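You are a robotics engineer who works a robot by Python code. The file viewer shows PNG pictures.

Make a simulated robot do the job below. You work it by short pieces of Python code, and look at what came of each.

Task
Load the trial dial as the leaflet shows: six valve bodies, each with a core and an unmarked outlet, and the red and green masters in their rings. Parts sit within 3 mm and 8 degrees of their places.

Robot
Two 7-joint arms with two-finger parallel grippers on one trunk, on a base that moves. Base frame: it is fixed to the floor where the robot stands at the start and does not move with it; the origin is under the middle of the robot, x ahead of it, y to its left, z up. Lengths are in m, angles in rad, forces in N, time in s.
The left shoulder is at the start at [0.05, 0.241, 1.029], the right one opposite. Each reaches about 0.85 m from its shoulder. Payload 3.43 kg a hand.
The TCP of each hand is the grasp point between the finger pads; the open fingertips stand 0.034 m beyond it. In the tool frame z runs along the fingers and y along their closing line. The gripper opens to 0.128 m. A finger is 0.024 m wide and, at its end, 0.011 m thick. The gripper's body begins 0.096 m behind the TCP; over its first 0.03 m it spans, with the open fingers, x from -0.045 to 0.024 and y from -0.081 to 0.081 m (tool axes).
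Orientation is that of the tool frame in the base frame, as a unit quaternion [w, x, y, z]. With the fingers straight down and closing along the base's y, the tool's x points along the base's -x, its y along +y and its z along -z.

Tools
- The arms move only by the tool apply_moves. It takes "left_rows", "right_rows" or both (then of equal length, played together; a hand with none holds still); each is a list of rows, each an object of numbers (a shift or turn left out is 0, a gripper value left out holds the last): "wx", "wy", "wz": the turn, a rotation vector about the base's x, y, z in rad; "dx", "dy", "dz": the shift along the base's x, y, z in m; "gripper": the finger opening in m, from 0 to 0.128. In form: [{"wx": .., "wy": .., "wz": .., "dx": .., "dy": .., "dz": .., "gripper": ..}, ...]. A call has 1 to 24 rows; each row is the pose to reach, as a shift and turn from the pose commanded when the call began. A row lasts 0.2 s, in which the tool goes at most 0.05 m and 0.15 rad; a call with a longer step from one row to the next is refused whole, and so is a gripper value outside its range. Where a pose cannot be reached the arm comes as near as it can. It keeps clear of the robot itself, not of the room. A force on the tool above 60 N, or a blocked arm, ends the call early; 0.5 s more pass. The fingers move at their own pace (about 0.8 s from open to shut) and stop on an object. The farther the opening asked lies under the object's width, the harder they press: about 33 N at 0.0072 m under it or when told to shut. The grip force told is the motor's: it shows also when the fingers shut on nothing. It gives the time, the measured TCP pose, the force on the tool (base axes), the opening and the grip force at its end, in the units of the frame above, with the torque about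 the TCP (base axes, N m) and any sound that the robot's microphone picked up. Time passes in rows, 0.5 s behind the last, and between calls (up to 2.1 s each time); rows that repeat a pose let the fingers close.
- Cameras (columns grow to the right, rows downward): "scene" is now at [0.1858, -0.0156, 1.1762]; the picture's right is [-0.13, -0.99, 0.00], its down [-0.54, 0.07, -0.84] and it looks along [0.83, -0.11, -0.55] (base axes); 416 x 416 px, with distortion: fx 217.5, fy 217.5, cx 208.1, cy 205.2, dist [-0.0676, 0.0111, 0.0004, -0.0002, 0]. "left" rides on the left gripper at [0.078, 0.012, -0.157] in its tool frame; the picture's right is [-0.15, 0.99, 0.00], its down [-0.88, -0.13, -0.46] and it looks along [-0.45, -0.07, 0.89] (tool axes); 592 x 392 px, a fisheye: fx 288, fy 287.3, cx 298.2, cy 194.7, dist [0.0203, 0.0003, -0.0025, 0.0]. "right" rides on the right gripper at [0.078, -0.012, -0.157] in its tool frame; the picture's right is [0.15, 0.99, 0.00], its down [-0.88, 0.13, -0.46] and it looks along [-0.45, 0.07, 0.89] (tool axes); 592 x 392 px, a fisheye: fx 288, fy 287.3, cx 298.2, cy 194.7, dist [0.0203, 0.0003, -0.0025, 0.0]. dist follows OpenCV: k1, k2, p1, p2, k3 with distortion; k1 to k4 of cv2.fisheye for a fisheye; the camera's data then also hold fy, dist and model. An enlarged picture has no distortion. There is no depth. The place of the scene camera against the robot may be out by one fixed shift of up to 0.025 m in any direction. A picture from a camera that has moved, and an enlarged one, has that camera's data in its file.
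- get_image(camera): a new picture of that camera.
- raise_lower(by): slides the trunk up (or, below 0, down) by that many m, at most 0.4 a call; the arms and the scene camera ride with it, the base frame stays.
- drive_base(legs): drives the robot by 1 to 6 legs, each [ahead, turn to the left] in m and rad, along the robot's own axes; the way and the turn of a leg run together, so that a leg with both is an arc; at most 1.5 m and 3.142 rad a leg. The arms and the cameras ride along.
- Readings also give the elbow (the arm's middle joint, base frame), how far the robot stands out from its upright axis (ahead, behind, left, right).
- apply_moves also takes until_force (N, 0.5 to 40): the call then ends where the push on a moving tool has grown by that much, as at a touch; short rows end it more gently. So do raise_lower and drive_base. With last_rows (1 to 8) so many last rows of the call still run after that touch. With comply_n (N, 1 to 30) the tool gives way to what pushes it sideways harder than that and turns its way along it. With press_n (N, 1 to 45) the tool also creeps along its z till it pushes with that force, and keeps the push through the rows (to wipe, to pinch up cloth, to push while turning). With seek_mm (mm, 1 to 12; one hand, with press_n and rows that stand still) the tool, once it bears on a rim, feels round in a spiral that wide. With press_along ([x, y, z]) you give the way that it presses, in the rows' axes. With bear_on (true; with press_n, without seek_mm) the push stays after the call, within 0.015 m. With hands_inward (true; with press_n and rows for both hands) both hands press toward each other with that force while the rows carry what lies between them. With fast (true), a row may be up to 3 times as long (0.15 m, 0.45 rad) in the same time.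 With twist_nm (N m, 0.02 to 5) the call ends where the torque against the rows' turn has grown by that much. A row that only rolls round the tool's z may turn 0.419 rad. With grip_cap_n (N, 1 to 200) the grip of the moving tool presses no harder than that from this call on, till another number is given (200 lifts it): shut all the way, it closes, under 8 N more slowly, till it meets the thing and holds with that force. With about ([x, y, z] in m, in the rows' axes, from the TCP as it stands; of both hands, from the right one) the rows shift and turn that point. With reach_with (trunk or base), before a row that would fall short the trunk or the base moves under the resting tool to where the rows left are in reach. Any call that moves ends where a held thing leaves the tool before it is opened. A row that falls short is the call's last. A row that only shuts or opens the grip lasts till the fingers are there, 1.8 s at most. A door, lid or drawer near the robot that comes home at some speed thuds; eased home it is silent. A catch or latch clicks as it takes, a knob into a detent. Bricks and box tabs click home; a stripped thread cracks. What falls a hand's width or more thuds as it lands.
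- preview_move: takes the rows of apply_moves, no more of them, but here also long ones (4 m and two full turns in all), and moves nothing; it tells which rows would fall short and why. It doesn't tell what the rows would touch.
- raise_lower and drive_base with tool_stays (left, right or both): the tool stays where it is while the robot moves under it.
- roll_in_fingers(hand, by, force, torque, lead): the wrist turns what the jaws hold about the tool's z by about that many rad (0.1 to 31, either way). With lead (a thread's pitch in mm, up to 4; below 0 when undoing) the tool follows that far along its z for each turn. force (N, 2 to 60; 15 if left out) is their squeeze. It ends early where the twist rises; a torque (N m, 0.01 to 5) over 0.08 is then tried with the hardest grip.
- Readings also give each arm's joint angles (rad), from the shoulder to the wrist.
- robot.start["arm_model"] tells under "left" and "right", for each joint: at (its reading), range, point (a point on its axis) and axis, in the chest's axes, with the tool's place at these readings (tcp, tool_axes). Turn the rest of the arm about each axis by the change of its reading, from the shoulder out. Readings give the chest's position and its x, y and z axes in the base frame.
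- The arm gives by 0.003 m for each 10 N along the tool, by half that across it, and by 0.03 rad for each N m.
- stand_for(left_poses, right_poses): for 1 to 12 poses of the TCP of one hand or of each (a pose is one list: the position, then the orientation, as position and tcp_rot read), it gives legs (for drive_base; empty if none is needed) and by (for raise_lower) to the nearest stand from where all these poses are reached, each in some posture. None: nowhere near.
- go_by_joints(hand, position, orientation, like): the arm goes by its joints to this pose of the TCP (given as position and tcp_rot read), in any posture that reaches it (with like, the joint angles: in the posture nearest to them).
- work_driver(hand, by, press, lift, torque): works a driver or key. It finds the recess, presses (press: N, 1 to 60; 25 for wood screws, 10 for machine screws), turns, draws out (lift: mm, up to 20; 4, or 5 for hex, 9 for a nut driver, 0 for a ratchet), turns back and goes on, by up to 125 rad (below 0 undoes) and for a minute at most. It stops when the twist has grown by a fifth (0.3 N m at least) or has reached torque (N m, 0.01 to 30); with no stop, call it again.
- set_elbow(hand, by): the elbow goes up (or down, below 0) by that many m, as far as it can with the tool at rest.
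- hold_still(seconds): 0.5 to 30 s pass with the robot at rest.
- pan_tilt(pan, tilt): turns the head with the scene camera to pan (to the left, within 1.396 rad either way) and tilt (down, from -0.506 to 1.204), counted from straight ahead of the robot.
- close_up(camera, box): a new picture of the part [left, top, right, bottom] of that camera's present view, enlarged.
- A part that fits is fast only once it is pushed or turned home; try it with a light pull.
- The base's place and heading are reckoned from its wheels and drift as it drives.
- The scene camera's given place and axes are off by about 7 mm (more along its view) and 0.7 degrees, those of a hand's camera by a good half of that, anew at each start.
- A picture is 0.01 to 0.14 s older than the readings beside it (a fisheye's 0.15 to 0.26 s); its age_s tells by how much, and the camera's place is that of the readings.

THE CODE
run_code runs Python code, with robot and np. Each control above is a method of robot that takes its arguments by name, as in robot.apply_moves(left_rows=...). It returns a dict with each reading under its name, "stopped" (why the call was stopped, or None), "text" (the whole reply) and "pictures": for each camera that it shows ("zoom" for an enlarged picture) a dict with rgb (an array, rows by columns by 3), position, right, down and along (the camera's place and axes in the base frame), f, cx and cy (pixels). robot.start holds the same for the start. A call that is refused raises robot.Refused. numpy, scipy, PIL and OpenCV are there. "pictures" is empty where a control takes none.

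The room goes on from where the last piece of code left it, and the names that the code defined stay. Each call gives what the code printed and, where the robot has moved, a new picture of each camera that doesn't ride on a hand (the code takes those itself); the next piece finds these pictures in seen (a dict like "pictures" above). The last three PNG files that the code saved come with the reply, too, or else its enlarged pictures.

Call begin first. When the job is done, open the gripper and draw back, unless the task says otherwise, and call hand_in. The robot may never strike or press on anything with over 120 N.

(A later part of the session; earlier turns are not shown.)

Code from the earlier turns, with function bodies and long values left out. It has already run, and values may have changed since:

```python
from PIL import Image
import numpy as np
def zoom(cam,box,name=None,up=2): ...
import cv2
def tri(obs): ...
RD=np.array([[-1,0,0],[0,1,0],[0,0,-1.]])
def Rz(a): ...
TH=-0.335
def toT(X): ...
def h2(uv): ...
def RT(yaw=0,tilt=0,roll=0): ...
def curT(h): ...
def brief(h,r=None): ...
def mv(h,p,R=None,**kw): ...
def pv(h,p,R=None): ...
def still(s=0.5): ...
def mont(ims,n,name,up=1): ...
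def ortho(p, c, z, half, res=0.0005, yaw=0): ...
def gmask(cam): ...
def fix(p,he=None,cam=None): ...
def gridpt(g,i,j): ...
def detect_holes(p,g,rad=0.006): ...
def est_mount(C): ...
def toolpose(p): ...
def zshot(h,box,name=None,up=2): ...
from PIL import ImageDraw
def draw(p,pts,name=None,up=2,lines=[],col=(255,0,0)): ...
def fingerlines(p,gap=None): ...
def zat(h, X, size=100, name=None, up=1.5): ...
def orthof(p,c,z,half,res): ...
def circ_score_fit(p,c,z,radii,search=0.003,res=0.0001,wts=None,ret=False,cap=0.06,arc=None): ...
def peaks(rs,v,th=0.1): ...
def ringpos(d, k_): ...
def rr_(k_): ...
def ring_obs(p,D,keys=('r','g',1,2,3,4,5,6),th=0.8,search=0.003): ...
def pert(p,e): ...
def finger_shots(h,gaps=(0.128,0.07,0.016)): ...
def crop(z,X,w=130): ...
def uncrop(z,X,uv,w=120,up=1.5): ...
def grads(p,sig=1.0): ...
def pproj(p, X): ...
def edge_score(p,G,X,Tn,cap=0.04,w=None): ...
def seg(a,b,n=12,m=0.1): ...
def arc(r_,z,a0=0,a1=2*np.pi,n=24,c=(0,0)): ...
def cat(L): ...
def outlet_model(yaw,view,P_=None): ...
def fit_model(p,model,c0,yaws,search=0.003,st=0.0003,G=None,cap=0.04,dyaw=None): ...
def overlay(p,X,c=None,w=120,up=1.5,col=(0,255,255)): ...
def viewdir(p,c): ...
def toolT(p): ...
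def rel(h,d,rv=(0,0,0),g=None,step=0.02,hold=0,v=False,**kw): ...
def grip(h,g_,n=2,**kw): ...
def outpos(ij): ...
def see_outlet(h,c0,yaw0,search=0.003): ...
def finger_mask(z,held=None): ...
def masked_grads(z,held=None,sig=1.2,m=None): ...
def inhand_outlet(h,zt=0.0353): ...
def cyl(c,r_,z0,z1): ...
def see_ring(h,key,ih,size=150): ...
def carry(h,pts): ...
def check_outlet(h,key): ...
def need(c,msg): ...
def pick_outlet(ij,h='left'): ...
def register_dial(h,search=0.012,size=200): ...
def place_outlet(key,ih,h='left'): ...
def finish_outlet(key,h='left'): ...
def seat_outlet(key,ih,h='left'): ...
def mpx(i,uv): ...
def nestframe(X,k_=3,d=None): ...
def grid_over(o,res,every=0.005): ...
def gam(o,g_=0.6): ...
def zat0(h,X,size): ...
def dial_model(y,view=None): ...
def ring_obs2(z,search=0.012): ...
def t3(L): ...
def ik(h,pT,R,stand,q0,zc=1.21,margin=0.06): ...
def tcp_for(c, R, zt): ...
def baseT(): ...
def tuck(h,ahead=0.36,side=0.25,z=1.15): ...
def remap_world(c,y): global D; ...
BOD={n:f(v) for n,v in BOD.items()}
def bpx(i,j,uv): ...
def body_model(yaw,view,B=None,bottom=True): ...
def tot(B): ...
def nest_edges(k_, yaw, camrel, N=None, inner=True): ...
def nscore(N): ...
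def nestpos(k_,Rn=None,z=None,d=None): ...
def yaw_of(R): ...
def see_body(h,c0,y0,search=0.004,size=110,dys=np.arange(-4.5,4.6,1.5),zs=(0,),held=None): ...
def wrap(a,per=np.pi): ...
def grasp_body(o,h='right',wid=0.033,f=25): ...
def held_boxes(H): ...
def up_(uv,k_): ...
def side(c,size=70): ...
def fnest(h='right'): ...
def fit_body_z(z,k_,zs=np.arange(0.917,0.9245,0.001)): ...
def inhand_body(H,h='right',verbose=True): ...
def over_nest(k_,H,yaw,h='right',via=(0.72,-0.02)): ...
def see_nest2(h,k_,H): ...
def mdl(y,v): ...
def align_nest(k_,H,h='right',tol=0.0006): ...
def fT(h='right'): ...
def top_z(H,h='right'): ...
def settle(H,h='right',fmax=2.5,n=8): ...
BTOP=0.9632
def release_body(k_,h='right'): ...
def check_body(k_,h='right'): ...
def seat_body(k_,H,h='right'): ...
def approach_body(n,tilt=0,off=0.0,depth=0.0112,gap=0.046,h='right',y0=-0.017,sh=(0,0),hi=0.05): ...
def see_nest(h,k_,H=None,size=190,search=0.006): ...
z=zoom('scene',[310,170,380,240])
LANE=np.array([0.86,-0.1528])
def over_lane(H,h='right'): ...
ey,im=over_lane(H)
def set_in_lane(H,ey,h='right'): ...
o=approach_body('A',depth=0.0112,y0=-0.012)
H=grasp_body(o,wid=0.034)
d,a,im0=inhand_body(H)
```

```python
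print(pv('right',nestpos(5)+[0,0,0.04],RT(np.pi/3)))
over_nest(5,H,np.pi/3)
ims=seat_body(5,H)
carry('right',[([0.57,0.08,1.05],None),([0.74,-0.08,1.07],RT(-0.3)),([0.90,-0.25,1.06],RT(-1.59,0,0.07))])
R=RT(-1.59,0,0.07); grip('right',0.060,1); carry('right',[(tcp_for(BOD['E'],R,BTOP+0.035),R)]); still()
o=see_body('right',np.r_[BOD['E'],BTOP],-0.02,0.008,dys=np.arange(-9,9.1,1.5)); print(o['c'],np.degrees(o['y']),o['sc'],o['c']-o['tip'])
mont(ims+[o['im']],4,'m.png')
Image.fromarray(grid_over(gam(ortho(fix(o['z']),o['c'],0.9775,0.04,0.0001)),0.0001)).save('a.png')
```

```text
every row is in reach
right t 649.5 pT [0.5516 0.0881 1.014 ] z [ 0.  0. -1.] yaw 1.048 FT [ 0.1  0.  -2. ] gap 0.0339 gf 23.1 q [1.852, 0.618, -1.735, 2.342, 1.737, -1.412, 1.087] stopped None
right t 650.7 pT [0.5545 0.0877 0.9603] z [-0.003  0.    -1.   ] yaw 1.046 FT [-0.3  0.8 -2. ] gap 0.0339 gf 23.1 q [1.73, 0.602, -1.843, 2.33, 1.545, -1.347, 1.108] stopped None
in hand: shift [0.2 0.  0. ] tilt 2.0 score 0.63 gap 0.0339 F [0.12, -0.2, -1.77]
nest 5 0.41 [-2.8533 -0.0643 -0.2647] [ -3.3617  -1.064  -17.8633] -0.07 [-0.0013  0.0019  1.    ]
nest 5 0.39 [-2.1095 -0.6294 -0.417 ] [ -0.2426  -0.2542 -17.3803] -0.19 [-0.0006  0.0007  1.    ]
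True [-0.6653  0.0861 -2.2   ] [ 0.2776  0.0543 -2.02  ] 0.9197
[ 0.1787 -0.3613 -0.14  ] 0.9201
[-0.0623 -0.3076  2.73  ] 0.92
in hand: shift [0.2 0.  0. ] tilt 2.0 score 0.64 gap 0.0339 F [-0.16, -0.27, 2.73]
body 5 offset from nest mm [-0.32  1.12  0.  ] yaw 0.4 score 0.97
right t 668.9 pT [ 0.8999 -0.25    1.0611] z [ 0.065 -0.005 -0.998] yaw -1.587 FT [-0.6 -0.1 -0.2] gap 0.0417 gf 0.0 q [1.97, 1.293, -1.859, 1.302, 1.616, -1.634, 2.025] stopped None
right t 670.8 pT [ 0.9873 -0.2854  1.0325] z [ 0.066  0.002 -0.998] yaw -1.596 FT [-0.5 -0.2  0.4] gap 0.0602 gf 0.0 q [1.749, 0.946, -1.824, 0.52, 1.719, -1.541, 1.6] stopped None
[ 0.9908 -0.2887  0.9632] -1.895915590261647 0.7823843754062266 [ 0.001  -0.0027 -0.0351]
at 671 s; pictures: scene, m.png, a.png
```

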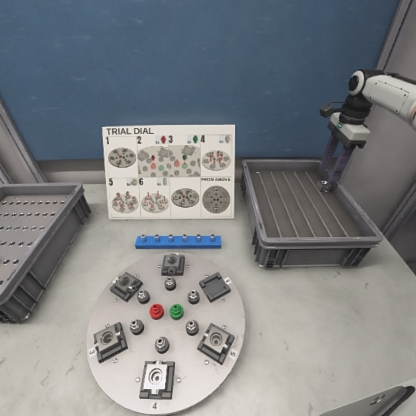

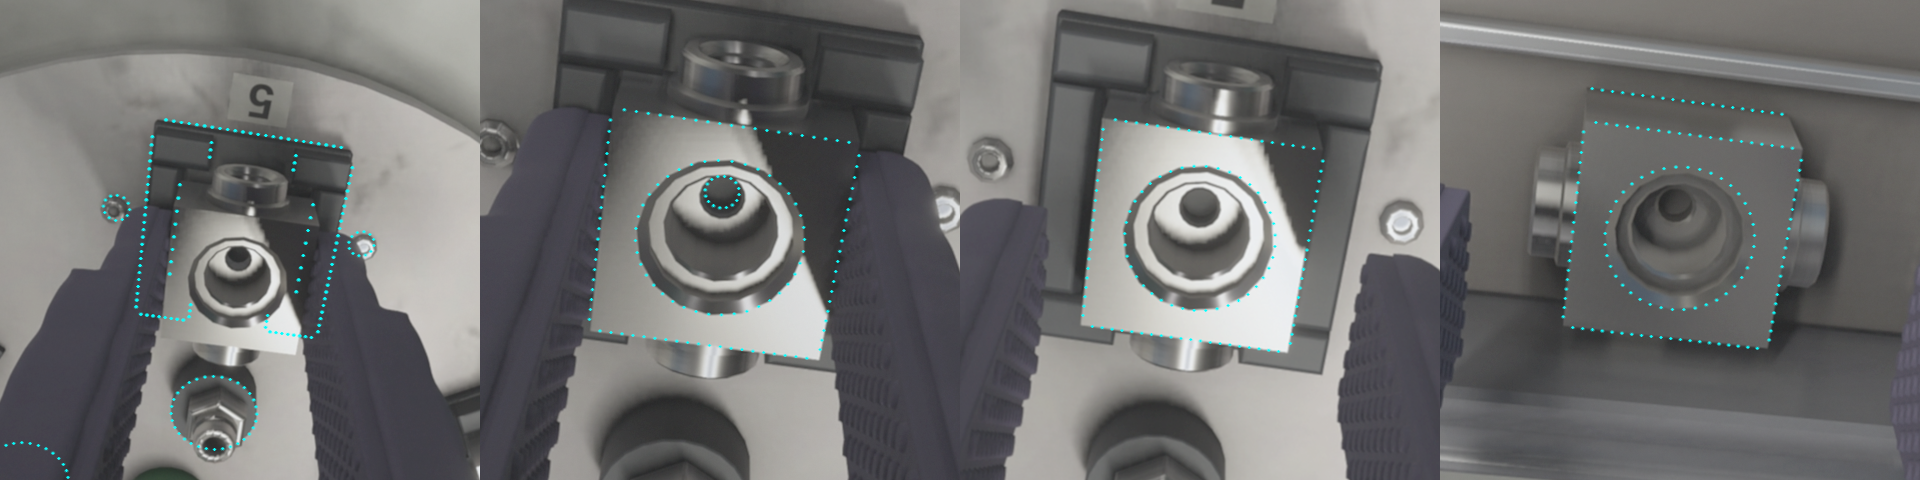

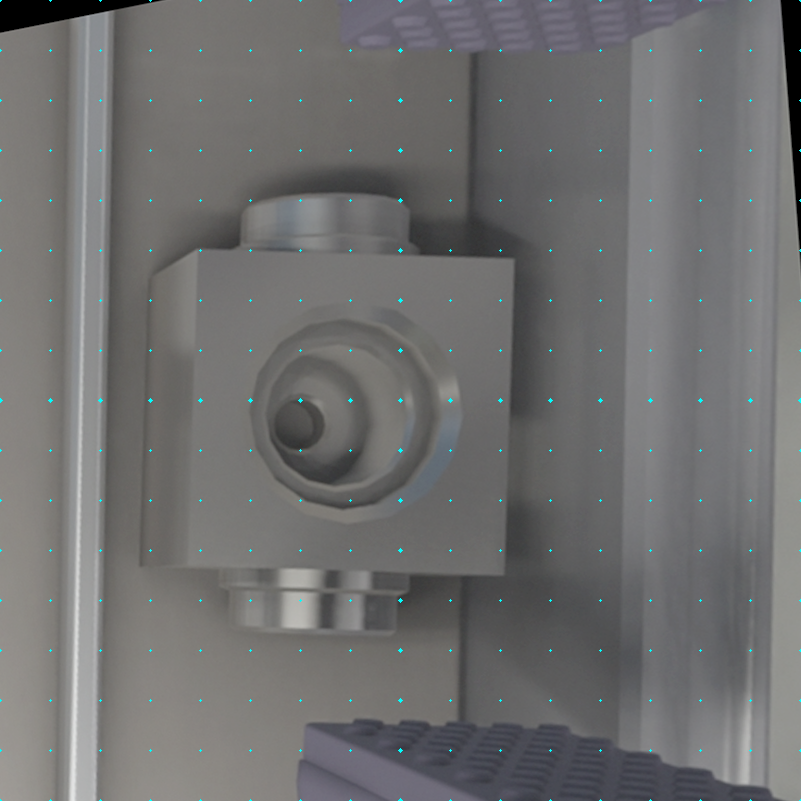

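```python
BOD['E']=o['c'][:2]; h='right'; y0=o['y']; R=RT(y0-np.pi/2,0,0.05); c=np.r_[BOD['E'],BTOP]
print(pv(h,tcp_for(c,R,BTOP-0.016),R))
carry(h,[(tcp_for(c,R,BTOP+0.02),R)]); still()
for dz in (0.006,-0.016):
    o=see_body(h,c,y0,0.004,dys=np.arange(-2,2.1,1)); e=o['c']-o['tip']; print(round(o['sc'],2),e*1000,np.degrees(wrap(o['y']-np.pi/2-yaw_of(o['R']))).round(1)); need(o['sc']>0.35 and np.abs(e[:2]).max()<0.005,'lost')
    r=rel(h,[e[0],e[1],e[2]+dz],step=0.003,until_force=4); need(not r['stopped'],'touched'); still()
o=see_body(h,c,y0,0.004,dys=np.arange(-2,2.1,1)); e=o['c']-o['tip']; print(round(o['sc'],2),e*1000); brief(h); need(np.abs(e[:2]).max()<0.002,'off')
H=grasp_body(o,wid=0.048,f=18)
# the jaws square the body up to their own closing line
H['Rb']=RD.T@Rz(np.pi/2); print(H['Rb'],o['R'].T@Rz(o['y']))
ey,im=over_lane(H); print(ey); mont([cv2.resize(H['im'],(560,560)),im],2,'m.png',1.3)
```

```text
every row is in reach
right t 671.9 pT [ 0.9884 -0.288   1.0188] z [ 0.046  0.001 -0.999] yaw -1.603 FT [-0.7  1.   0.3] gap 0.0602 gf 0.1 q [1.696, 0.892, -1.81, 0.401, 1.735, -1.543, 1.548] stopped None
0.76 [  1.2581   0.177  -21.0259] 0.3
0.7 [-0.6611  0.0015 -5.2306] -0.7
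0.74 [ 0.4164 -0.4678 15.1666]
right t 677.2 pT [ 0.99   -0.2889  0.9819] z [ 0.046  0.001 -0.999] yaw -1.603 FT [-0.2 -0.3 -0.7] gap 0.0602 gf 0.0 q [1.611, 0.895, -1.778, 0.407, 1.745, -1.478, 1.55] stopped None
right t 679.0 pT [ 0.9899 -0.2889  0.9819] z [ 0.044 -0.    -0.999] yaw -1.603 FT [0.2 0.5 0.8] gap 0.0485 gf 16.0 q [1.611, 0.894, -1.778, 0.401, 1.747, -1.48, 1.548] stopped None
gripped 0.73 [-0.1217  0.5387 18.8173]
right t 680.8 pT [ 0.9911 -0.2883  1.0209] z [ 0.044 -0.    -0.999] yaw -1.603 FT [-0.9 -0.3 -2.5] gap 0.0481 gf 16.1 q [1.689, 0.874, -1.77, 0.368, 1.702, -1.559, 1.532] stopped None
lifted 0.82 [-0.2333  0.5079 18.8158] 0.5
[[-0.  1.  0.]
 [ 1.  0.  0.]
 [ 0.  0. -1.]] [[ 0.0004  1.      0.0018]
 [ 0.999  -0.0005  0.0442]
 [ 0.0442  0.0018 -0.999 ]]
right t 683.1 pT [ 0.8586 -0.1522  0.9939] z [-0.004  0.001 -1.   ] yaw -1.580 FT [-0.5 -0.4 -2.3] gap 0.0479 gf 15.3 q [1.799, 1.223, -1.855, 1.538, 1.653, -1.506, 2.323] stopped None
lane y -0.15227999999999997 0.43 body [ 0.8583 -0.1526  0.9734]
0.0002997483441108395
at 684 s; pictures: scene, m.png
```

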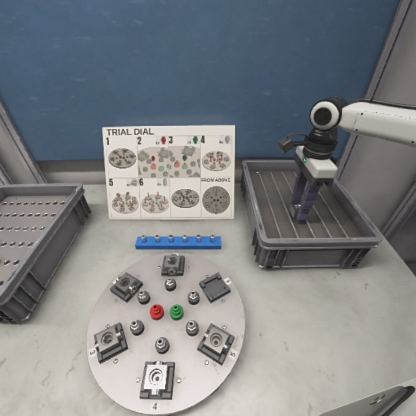

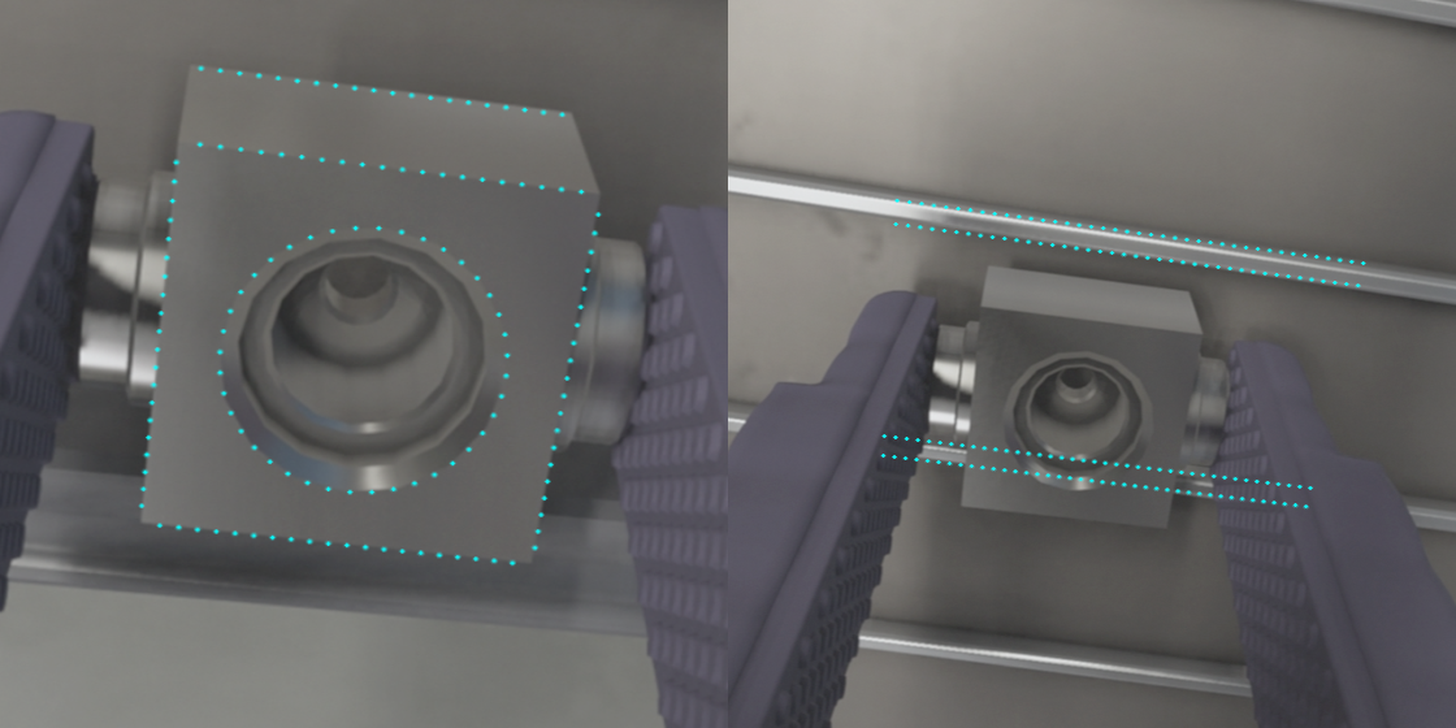

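```python
set_in_lane(H,ey); BOD['E']=LANE.copy()
o=approach_body('E',depth=0.0112,y0=-0.012)
H=grasp_body(o,wid=0.034); d,a,im0=inhand_body(H)
s_=pv('right',nestpos(6)+[0,0,0.04],RT(2*np.pi/3)); print(s_); need('every' in s_,'reach')
over_nest(6,H,2*np.pi/3)
ims=seat_body(6,H); mont([im0]+ims,4,'m.png')
```

```text
True [ 0.3157  0.2793 -2.1   ] 0.9608842098104343
right t 694.1 pT [ 0.8593 -0.1532  1.021 ] z [ 0.006  0.001 -1.   ] yaw -0.019 FT [-0.1 -0.3 -0.5] gap 0.0457 gf 0.1 q [1.796, 1.23, -1.772, 1.539, 1.641, -1.581, 0.759] stopped None
hover [ 0.8598 -0.1514  0.9632] -0.7 0.89 [ -0.8555   0.4997 -21.9636] 0.1
low 0.9 [ 0.759   0.3985 -8.6543] -0.5
down 0.86 [-0.2812 -0.4987 11.9584] -0.8
right t 698.3 pT [ 0.8599 -0.1515  0.9852] z [ 0.006 -0.001 -1.   ] yaw -0.007 FT [0.5 0.2 0. ] gap 0.0457 gf 0.0 q [1.723, 1.23, -1.785, 1.546, 1.62, -1.496, 0.757] stopped None
right t 700.0 pT [ 0.86   -0.1517  0.9853] z [ 0.006  0.001 -1.   ] yaw -0.007 FT [0.3 0.3 0.4] gap 0.0338 gf 24.8 q [1.723, 1.232, -1.785, 1.546, 1.62, -1.496, 0.757] stopped None
gripped 0.51 [ 0.176   0.0673 22.1502]
right t 701.9 pT [ 0.8595 -0.1527  1.0261] z [ 0.006 -0.001 -1.   ] yaw -0.007 FT [ 0.1  0.4 -1.4] gap 0.0338 gf 24.7 q [1.78, 1.229, -1.737, 1.539, 1.635, -1.6, 0.754] stopped None
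lifted 0.43 [ 0.2273 -0.0133 22.1499] -1.0
in hand: shift [0.1 0.  0. ] tilt 2.0 score 0.49 gap 0.0338 F [-0.03, 0.65, -2.18]
every row is in reach
right t 707.4 pT [0.6685 0.0889 1.0171] z [-0.002  0.007 -1.   ] yaw 2.090 FT [-0.5 -0.2 -2.3] gap 0.0338 gf 24.2 q [1.751, 0.757, -1.682, 2.032, 1.695, -1.515, -0.384] stopped None
right t 708.9 pT [0.6729 0.0854 0.955 ] z [-0.008  0.003 -1.   ] yaw 2.100 FT [ 0.4 -0.2 -2.3] gap 0.0338 gf 24.4 q [1.658, 0.752, -1.785, 2.025, 1.566, -1.398, -0.393] stopped None
in hand: shift [-0.1  0.1  0. ] tilt 2.0 score 0.62 gap 0.0338 F [0.29, 0.12, -2.24]
nest 6 0.34 [-0.4618 -0.36   -0.5182] [ -2.0799   0.5285 -14.6446] -0.16 [ 0.0042 -0.0003  1.    ]
nest 6 0.36 [-0.1785 -0.0006 -0.4085] [ -1.2301  -0.7757 -14.1265] -0.15 [0.0033 0.0023 1.    ]
nest 6 0.37 [-1.1278  0.7028 -0.0776] [  0.3064  -0.3053 -13.4199] -0.17 [0.0036 0.0006 1.    ]
True [-0.2875  0.2176 -1.9   ] [-0.264  -0.1237 -1.08  ] 0.9193
[-0.328  -0.3048 -0.23  ] 0.9193
[ 0.0429 -0.8533  2.26  ] 0.9193
in hand: shift [-0.1  0.   0. ] tilt 2.0 score 0.62 gap 0.0338 F [-0.24, -0.82, 2.26]
body 6 offset from nest mm [-0.3178  0.5544 -1.    ] yaw 0.4 score 0.96
at 721 s; pictures: scene, m.png
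```

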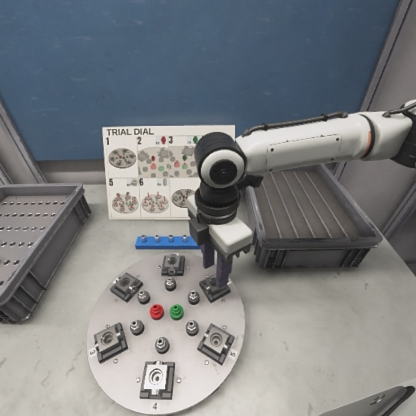

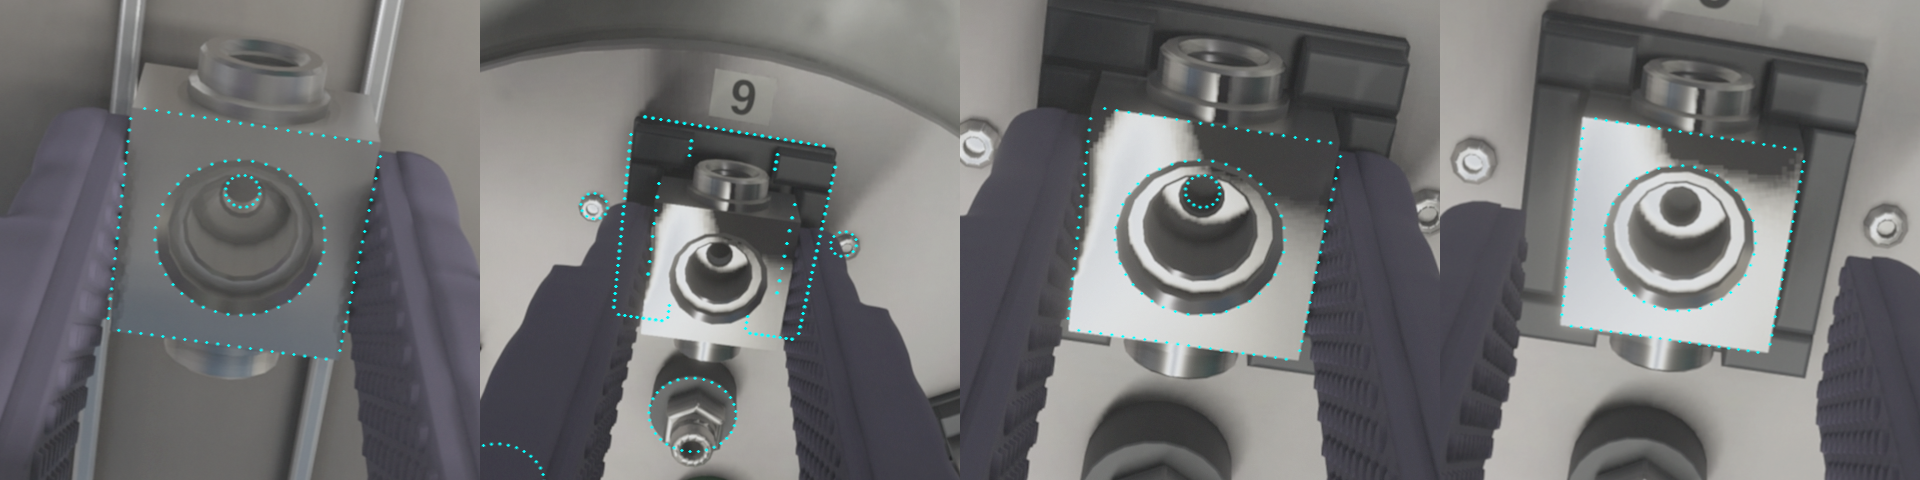

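```python
carry('right',[([0.68,0.08,1.03],RT(1.0)),([0.80,0.12,1.0],RT(0))]); grip('right',0.128,2)
KV=[]
for p,y,t in [([0.86,0.13,0.98],0,0),([0.80,0.17,0.99],0,0.45),([0.85,0.20,0.99],0.9,0.1)]:
    s_=pv('right',p,RT(y,t))
    if 'every row' not in s_: print(p,y,t,s_); continue
    mv('right',p,RT(y,t)); still(); KV.append((zat('right',[0.855,0.18,0.89],260),zat('right',[0.855,0.12,0.89],90)))
mont([gam(k_[0]['rgb'],.8) for k_ in KV]+[gam(k_[1]['rgb'],.8) for k_ in KV],3,'m.png')
```

```text
right t 725.7 pT [0.8008 0.1211 0.9991] z [ 0.  0. -1.] yaw 0.001 FT [ 0.3 -0.4  0.3] gap 0.0417 gf 0.1 q [1.723, 0.588, -1.77, 1.463, 1.71, -1.473, 1.295] stopped None
right t 728.0 pT [0.859  0.1297 0.9791] z [-0.002  0.002 -1.   ] yaw 0.003 FT [-0.2  0.3  0.1] gap 0.1281 gf 0.0 q [1.672, 0.471, -1.785, 1.133, 1.728, -1.459, 1.082] stopped None
right t 729.7 pT [0.801  0.1692 0.9908] z [ 0.436  0.006 -0.9  ] yaw -0.001 FT [-0.8  0.6 -0.1] gap 0.1281 gf 0.2 q [1.798, 0.452, -1.929, 1.712, 1.279, -1.347, 1.763] stopped None
right t 732.3 pT [0.8502 0.2009 0.9913] z [ 0.06   0.082 -0.995] yaw 0.900 FT [0.5 0.3 1. ] gap 0.1281 gf 0.1 q [1.663, 0.344, -1.759, 1.082, 1.7, -1.377, 0.271] stopped None
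at 733 s; pictures: scene, m.png
```

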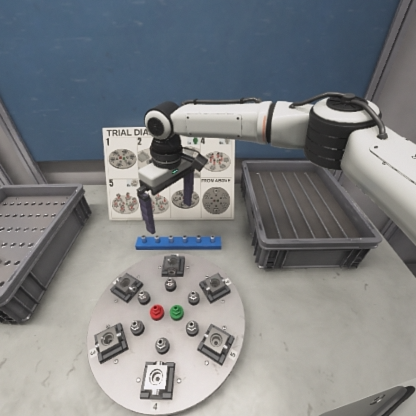

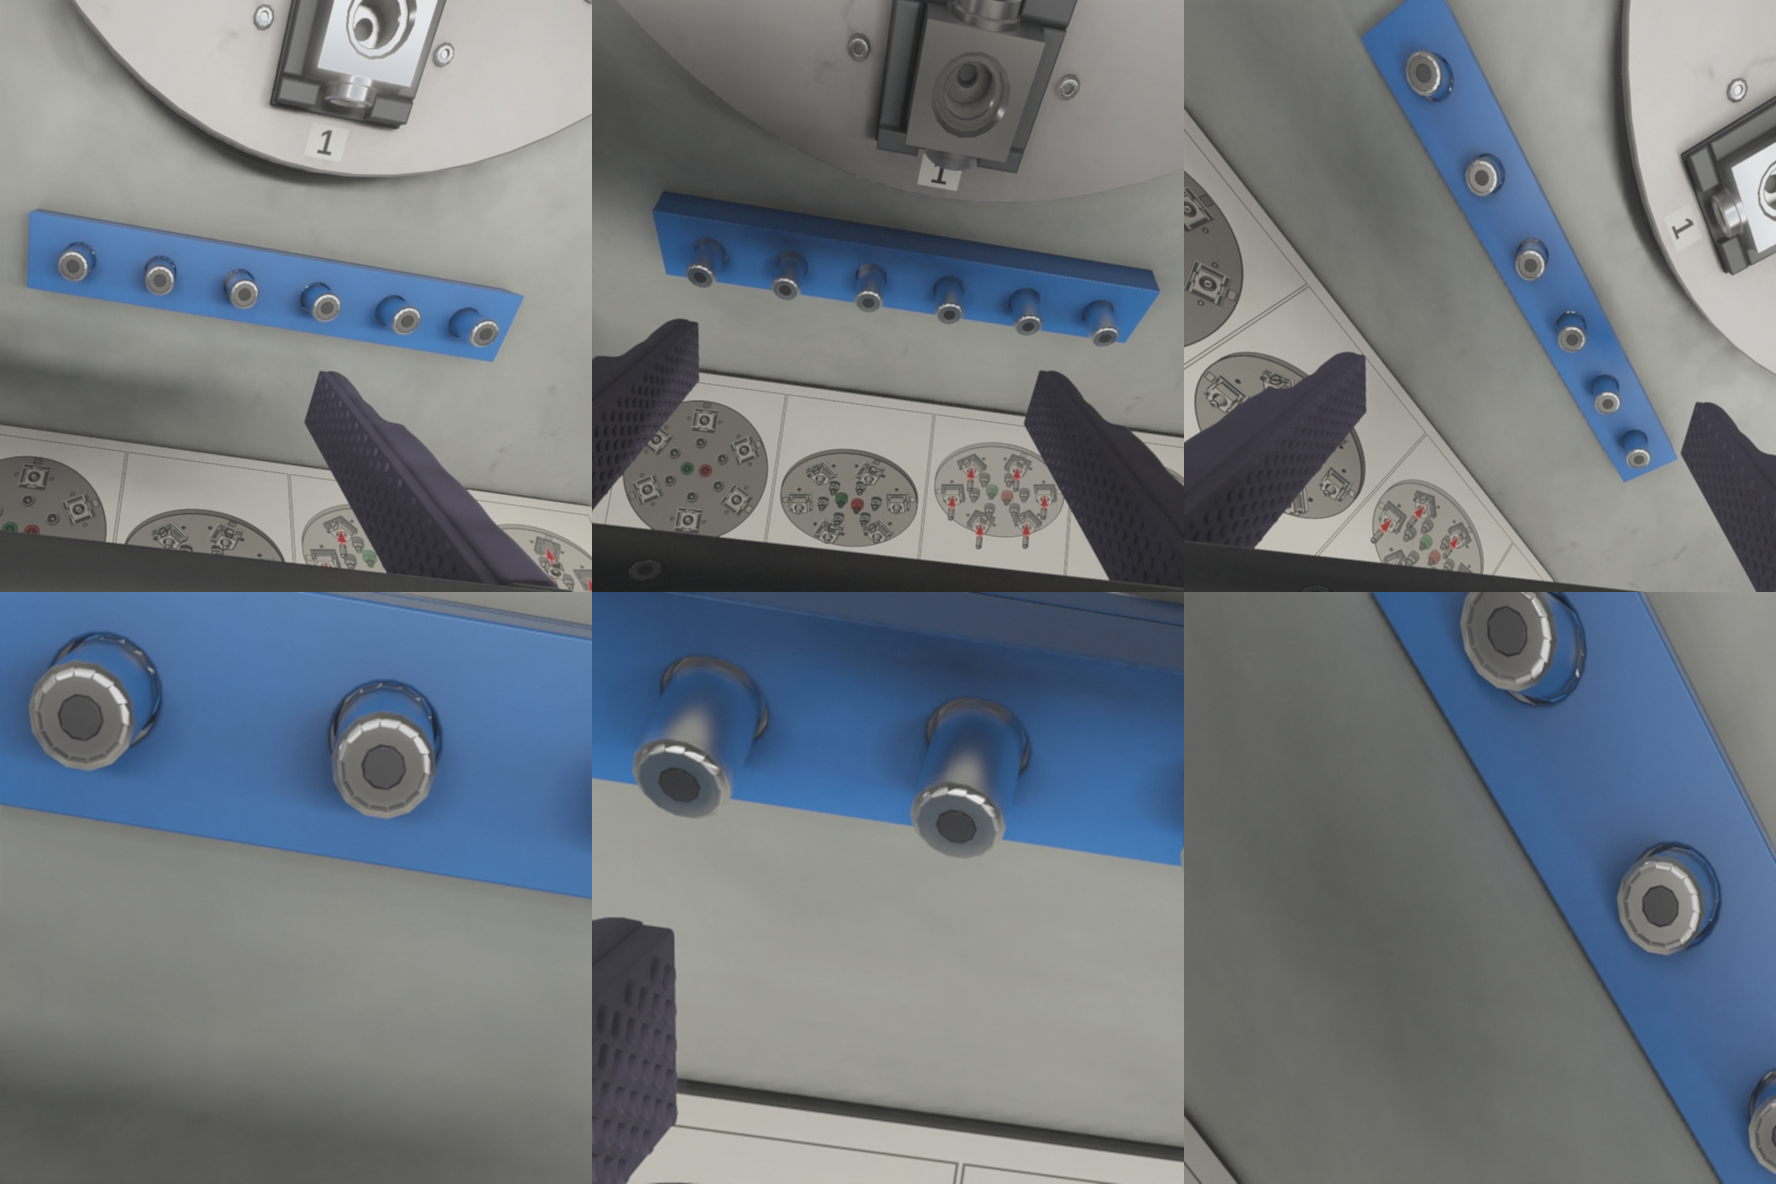

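```python
tops=[[(73,265),(159,279),(243,293),(325,307),(406,320),(484,333)],[(701,275),(786,288),(869,301),(949,313),(1028,326),(1105,337)],[(1423,73),(1481,177),(1530,264),(1571,338),(1607,402),(1638,458)]]
CORE=[]
for j in range(6):
    X,e=tri([(fix(KV[i][0]),np.array(tops[i][j])-[592*i,0]) for i in range(3)]); CORE.append(toT(X)); print(j,toT(X),np.round(np.array(e)*1000,1))
for L in [[(27,287),(667,273),(1362,38)],[(494,361),(1126,342),(1624,481)],[(523,296),(1160,292),(1676,460)]]:
    X,e=tri([(fix(KV[i][0]),np.array(L[i])-[592*i,0]) for i in range(3)]); print('rack',toT(X),np.round(np.array(e)*1000,1))
X,e=tri([(fix(KV[i][1]),np.array(uv)-[592*i,592]) for i,uv in enumerate([(383,767),(956,827),(1660,906)])]); c=toT(X); print(c,e)
o_,s_,rs,v=circ_score_fit(fix(KV[2][1]),c,c[2],[0.0028,0.007],ret=True); print(o_,peaks(rs,v,0.2))
Image.fromarray(grid_over(ortho(fix(KV[1][1]),c,c[2],0.025,0.00005),0.00005)).save('a.png')
for j in range(6): print(j,pv('right',[CORE[j][0],CORE[j][1],0.925],RT(0))[:140])
```

```text
0 [0.8316 0.0888 0.8946] [1.  0.4 1.1]
1 [0.8321 0.1287 0.895 ] [1.  0.4 1.3]
2 [0.8325 0.1685 0.8956] [1.2 0.3 1.4]
3 [0.8332 0.2082 0.8957] [1.1 0.5 1.4]
4 [0.8334 0.2478 0.897 ] [1.  0.3 1.2]
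5 [0.8341 0.2879 0.8965] [1.  0.4 1.3]
rack [0.8487 0.0642 0.8753] [1.6 0.2 1.6]
rack [0.8518 0.3129 0.8768] [0.9 0.3 0.9]
rack [0.8173 0.313  0.8771] [1.1 0.7 1.7]
[0.8319 0.1289 0.8972] [np.float64(0.0011935654820506875), np.float64(0.0005808791026354152), np.float64(0.0014610281533624404)]
[0.8311 0.1301 0.8972] [(np.float64(2.4), 0.39), (np.float64(2.9), 0.98), (np.float64(5.1), 0.66), (np.float64(6.0), 0.73), (np.float64(6.8), 0.72)]
0 every row is in reach
1 every row is in reach
2 every row is in reach
3 every row is in reach
4 every row is in reach
5 every row is in reach
at 733 s; pictures: scene, a.png
```

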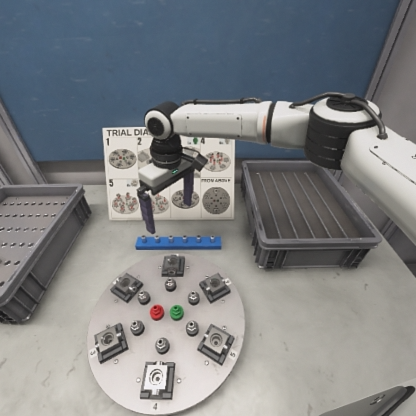

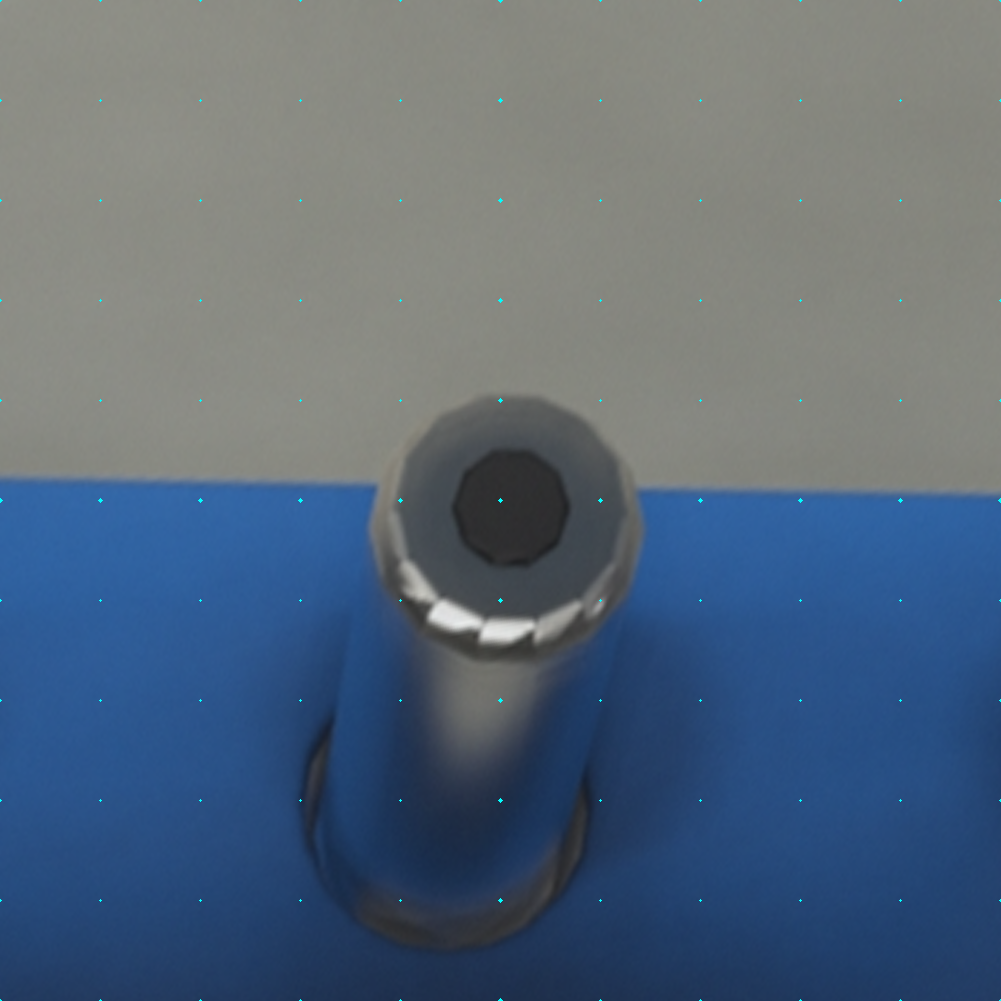

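```python
CTOP=0.8945; CR_=dict(rd=0.0029,rf=0.0059,r=0.0069)
def core_model(y,view):
    va=np.arctan2(view[1],view[0]); L=[arc(CR_['rd'],0,n=30),arc(CR_['rf'],0,n=14),arc(CR_['r'],-0.001,va+np.pi/2,va+3*np.pi/2,n=10)]
    return cat(L)
def see_core(h,c0,search=0.004,size=80):
    z=zat(h,c0,size); p=fix(z); c,y,sc=fit_model(p,core_model,c0,[0],search,0.0003,G=masked_grads(z,None,1.0)); t,R=toolT(z)
    return dict(c=c,sc=sc,t=t,R=R,tip=t+R[:,2]*0.034,z=z,im=gam(overlay(p,core_model(0,viewdir(p,c))[0]+c,c,240,1.0),0.75))
def approach_core(j,h='right',yaw=0.0):
    c=np.r_[CORE[j][:2],CTOP]; R=RT(yaw); grip(h,0.026,1)
    carry(h,[(tcp_for(c,R,CTOP+0.06),R),(tcp_for(c,R,CTOP+0.014),R)]); still()
    o=see_core(h,c,0.006); e=o['c']-o['tip']; print('hover',o['c'],round(o['sc'],2),e*1000); need(o['sc']>0.45 and np.abs(e[:2]).max()<0.007,'core not found')
    r=rel(h,[e[0],e[1],e[2]+0.003],step=0.006); still()
    o=see_core(h,o['c'],0.003); e=o['c']-o['tip']; print('low',round(o['sc'],2),e*1000); need(o['sc']>0.45 and np.abs(e[:2]).max()<0.003,'not centred')
    return o,e
carry('right',[([0.82,0.14,1.0],RT(0))])
o,e=approach_core(0)
r=rel('right',[e[0],e[1],e[2]-0.024],step=0.0012,until_force=3); print(r['stopped']); still(); brief('right')
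o=see_core('right',o['c'],0.003); print(o['sc'],(o['c']-o['tip'])*1000,o['tip'])
z=zoom('scene',[175,195,245,265]); mont([o['im'],cv2.resize(z['rgb'],(480,480))],2,'m.png',1.5)
```

```text
right t 734.8 pT [0.8201 0.1382 0.9995] z [-0.     0.002 -1.   ] yaw -0.001 FT [-0.2 -0.6  0. ] gap 0.1281 gf 0.0 q [1.744, 0.501, -1.826, 1.319, 1.761, -1.447, 1.229] stopped None
right t 740.0 pT [0.8317 0.0888 0.942 ] z [-0.002 -0.    -1.   ] yaw -0.001 FT [0.2 0.4 0.2] gap 0.0262 gf 0.0 q [1.688, 0.627, -1.908, 1.395, 1.716, -1.328, 1.176] stopped None
hover [0.832  0.0876 0.8945] 0.92 [ -0.1545  -0.4983 -13.6243]
low 0.89 [ 0.2023 -0.6516 -3.6248]
stopped in row 20 (right hand): the force on the tool changed by as much as was asked; the commanded pose now lies on the row's line, as far along as the tool got
right t 746.7 pT [0.8311 0.0877 0.9124] z [-0.002 -0.    -1.   ] yaw -0.001 FT [-0.5  0.   0.5] gap 0.0262 gf 0.0 q [1.628, 0.618, -1.911, 1.374, 1.681, -1.281, 1.173] stopped None
0.8601273626299762 [ 0.1514  0.0194 15.6494] [0.833  0.0882 0.8789]
at 747 s; pictures: scene, m.png
```

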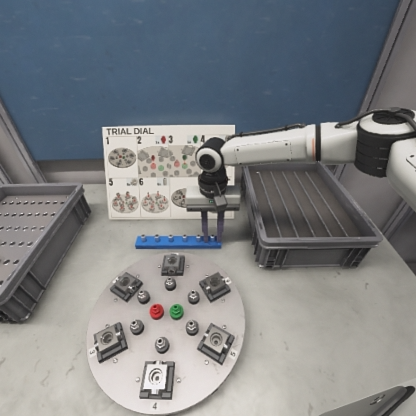

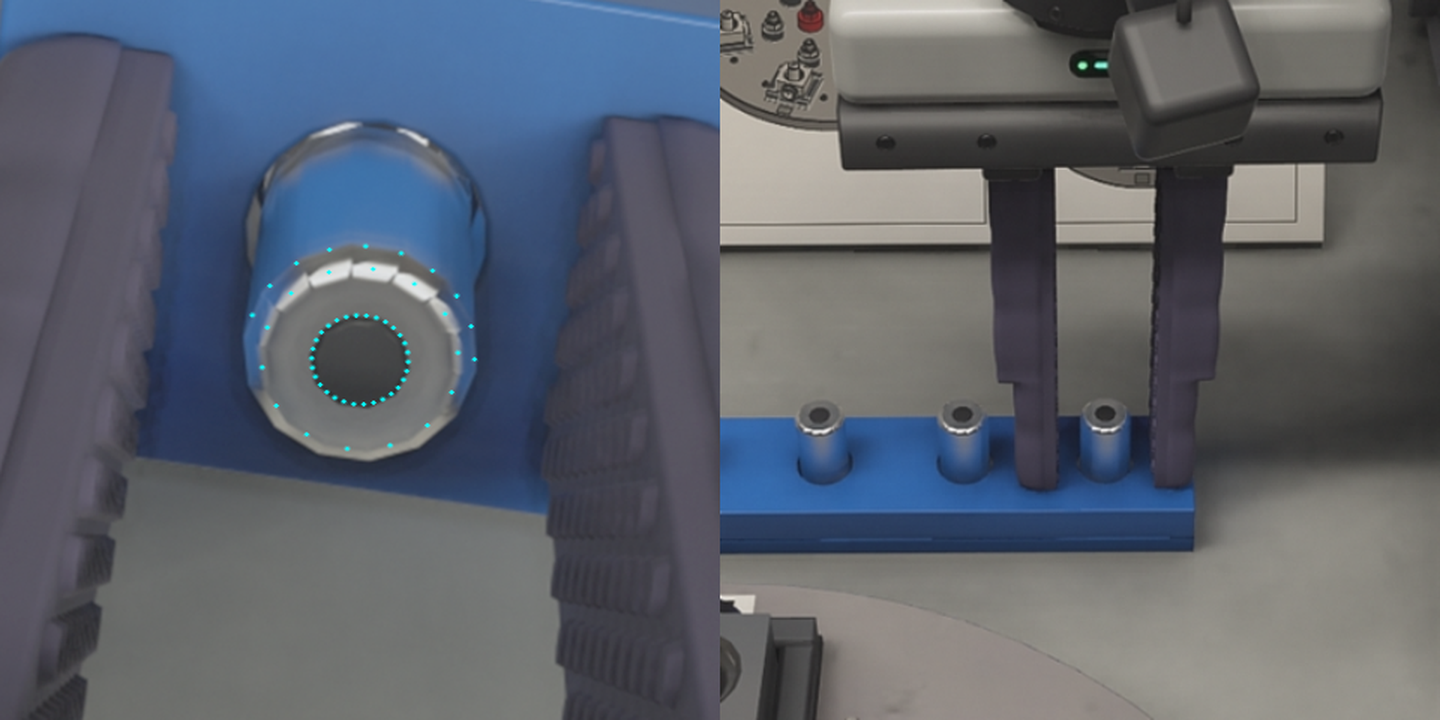

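```python
RACK=0.8785; CTOP=0.8975; CR_.update(rd=0.00295,rf=0.0059,r=0.0070)
rel('right',[0,0,0.006]); still()
o=see_core('right',np.r_[o['c'][:2],CTOP],0.003); print(o['sc'],(o['c']-o['tip'])*1000)
grip('right',0.0,2,grip_cap_n=18); still(); brief('right')
o=see_core('right',o['c'],0.003); ih=o['R'].T@(o['c']-o['t']); print(o['sc'],ih*1000)
r=rel('right',[0,0,0.03],step=0.003); still(); brief('right')
z1=zshot('right',[255,125,345,215])
# present it above the dial's edge for a side look
carry('right',[([0.80,0.10,1.02],None),([0.675,0.29,1.01],RT(0))]); still()
carry('left',[([0.47,0.44,1.03],RT(-0.7,0.7)),([0.53,0.43,1.0],RT(-0.85,0.95))]); still()
zL=zat('left',curT('right')-[0,0,0.035],70); z2=zshot('right',[255,125,345,215])
mont([gam(z1['rgb'],.75),gam(z2['rgb'],.75),gam(zL['rgb'][::-1,::-1],.75)],3,'m.png')
```

```text
0.8747439759144933 [-1.4801 -0.9946 13.5944]
right t 749.8 pT [0.8317 0.0872 0.9172] z [-0.002 -0.    -1.   ] yaw -0.001 FT [-0.5 -0.3  0.5] gap 0.0127 gf 16.6 q [1.637, 0.618, -1.906, 1.375, 1.684, -1.293, 1.175] stopped None
0.755009257802972 [ 1.2834  0.1231 20.3837]
right t 752.6 pT [0.8328 0.0884 0.9473] z [-0.002 -0.    -1.   ] yaw -0.001 FT [ 0.  -0.7  0.2] gap 0.0127 gf 16.1 q [1.682, 0.632, -1.878, 1.391, 1.705, -1.353, 1.175] stopped None
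right t 755.4 pT [0.6753 0.2917 1.0095] z [ 0.001 -0.004 -1.   ] yaw -0.001 FT [-0.   0.3 -0.8] gap 0.0127 gf 16.1 q [1.763, 0.075, -1.777, 1.29, 1.81, -1.447, 1.623] stopped None
left t 757.9 pT [0.529  0.4314 0.9992] z [ 0.534 -0.615 -0.58 ] yaw -0.855 FT [ 1.3 -0.1 -0.6] gap 0.1281 gf 0.1 q [1.1, 1.422, -1.349, 2.009, 2.264, -0.768, -1.155] stopped None
at 758 s; pictures: scene, m.png
```

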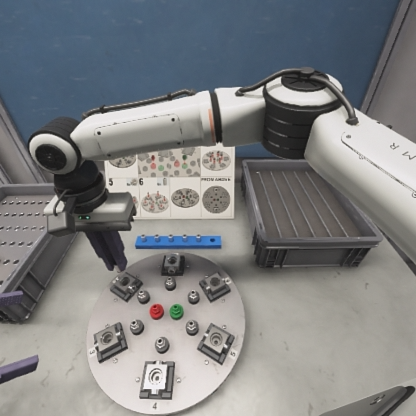

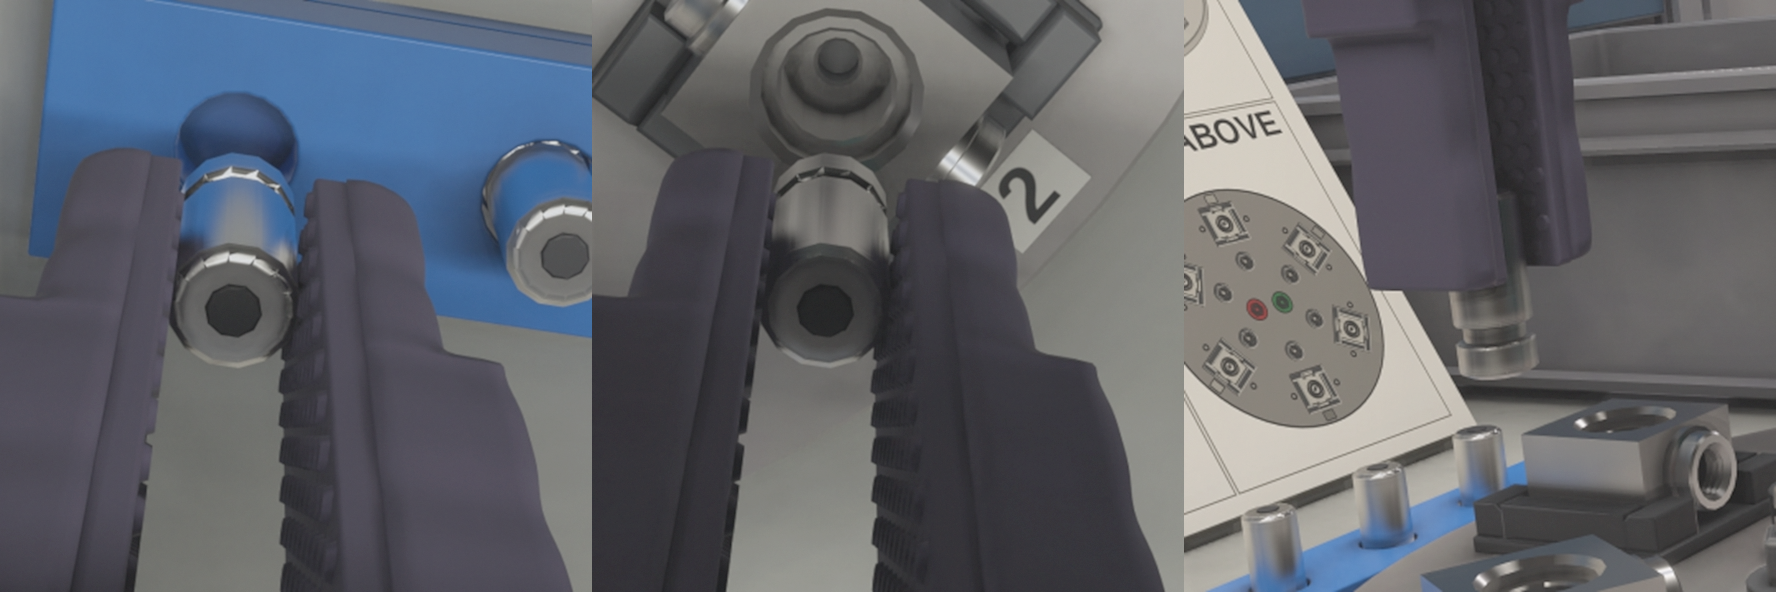

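```python
def core_full(view,L_=0.032,tilt=0.0):
    va=np.arctan2(view[1],view[0]); s_=np.array([-np.sin(va),np.cos(va),0])*CR_['r']
    parts=[arc(CR_['rd'],0,n=30),arc(CR_['rf'],0,n=14),arc(CR_['r']-0.0001,-L_+0.001,va+np.pi/2+0.3,va+3*np.pi/2-0.3,n=20)]
    return cat(parts)
t,R=toolT(z2); top=t+R@ih; pL=fix(zL); pR=fix(z2)
vL=viewdir(pL,top); va=np.arctan2(vL[1],vL[0]); s_=np.array([-np.sin(va),np.cos(va),0])*0.007
Xc=np.vstack([seg(s_*q_,s_*q_-[0,0,0.032],17,0)[0] for q_ in(1,-1)]+[arc(0.006,-0.032,n=20)[0],arc(0.006,0,n=20)[0]])+top
g2=z2['gap']/2+0.0005
Xf=np.vstack([seg([x0,q_*g2,0.034],[x1,q_*y1,z1],8,0)[0] for q_ in(1,-1) for x0,x1,y1,z1 in[(-.012,.012,g2,.034),(.012,.012,g2+.011,.034),(.012,.012,g2,0.0),(-.012,-.012,g2+.011,.034)]]+[seg([-.012,g2+.011,.034],[.012,g2+.011,.034],8,0)[0]])@R.T+t
im=Image.fromarray(gam(zL['rgb'],.6)).resize((1776,1776),Image.LANCZOS); dr=ImageDraw.Draw(im)
for X,col in [(Xc,(0,255,255)),(Xf,(255,255,0))]:
    for u,v in (pproj(pL,X)+.5)*3-.5: dr.ellipse([u-2,v-2,u+2,v+2],fill=col)
im.rotate(180).crop((400,350,1400,1250)).save('a.png')
Image.fromarray(gam(overlay(pR,core_full(viewdir(pR,top))[0]+top,top-[0,0,.015],200,2.2),0.6)).save('b.png')
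```

```text
at 758 s; pictures: a.png, b.png
```

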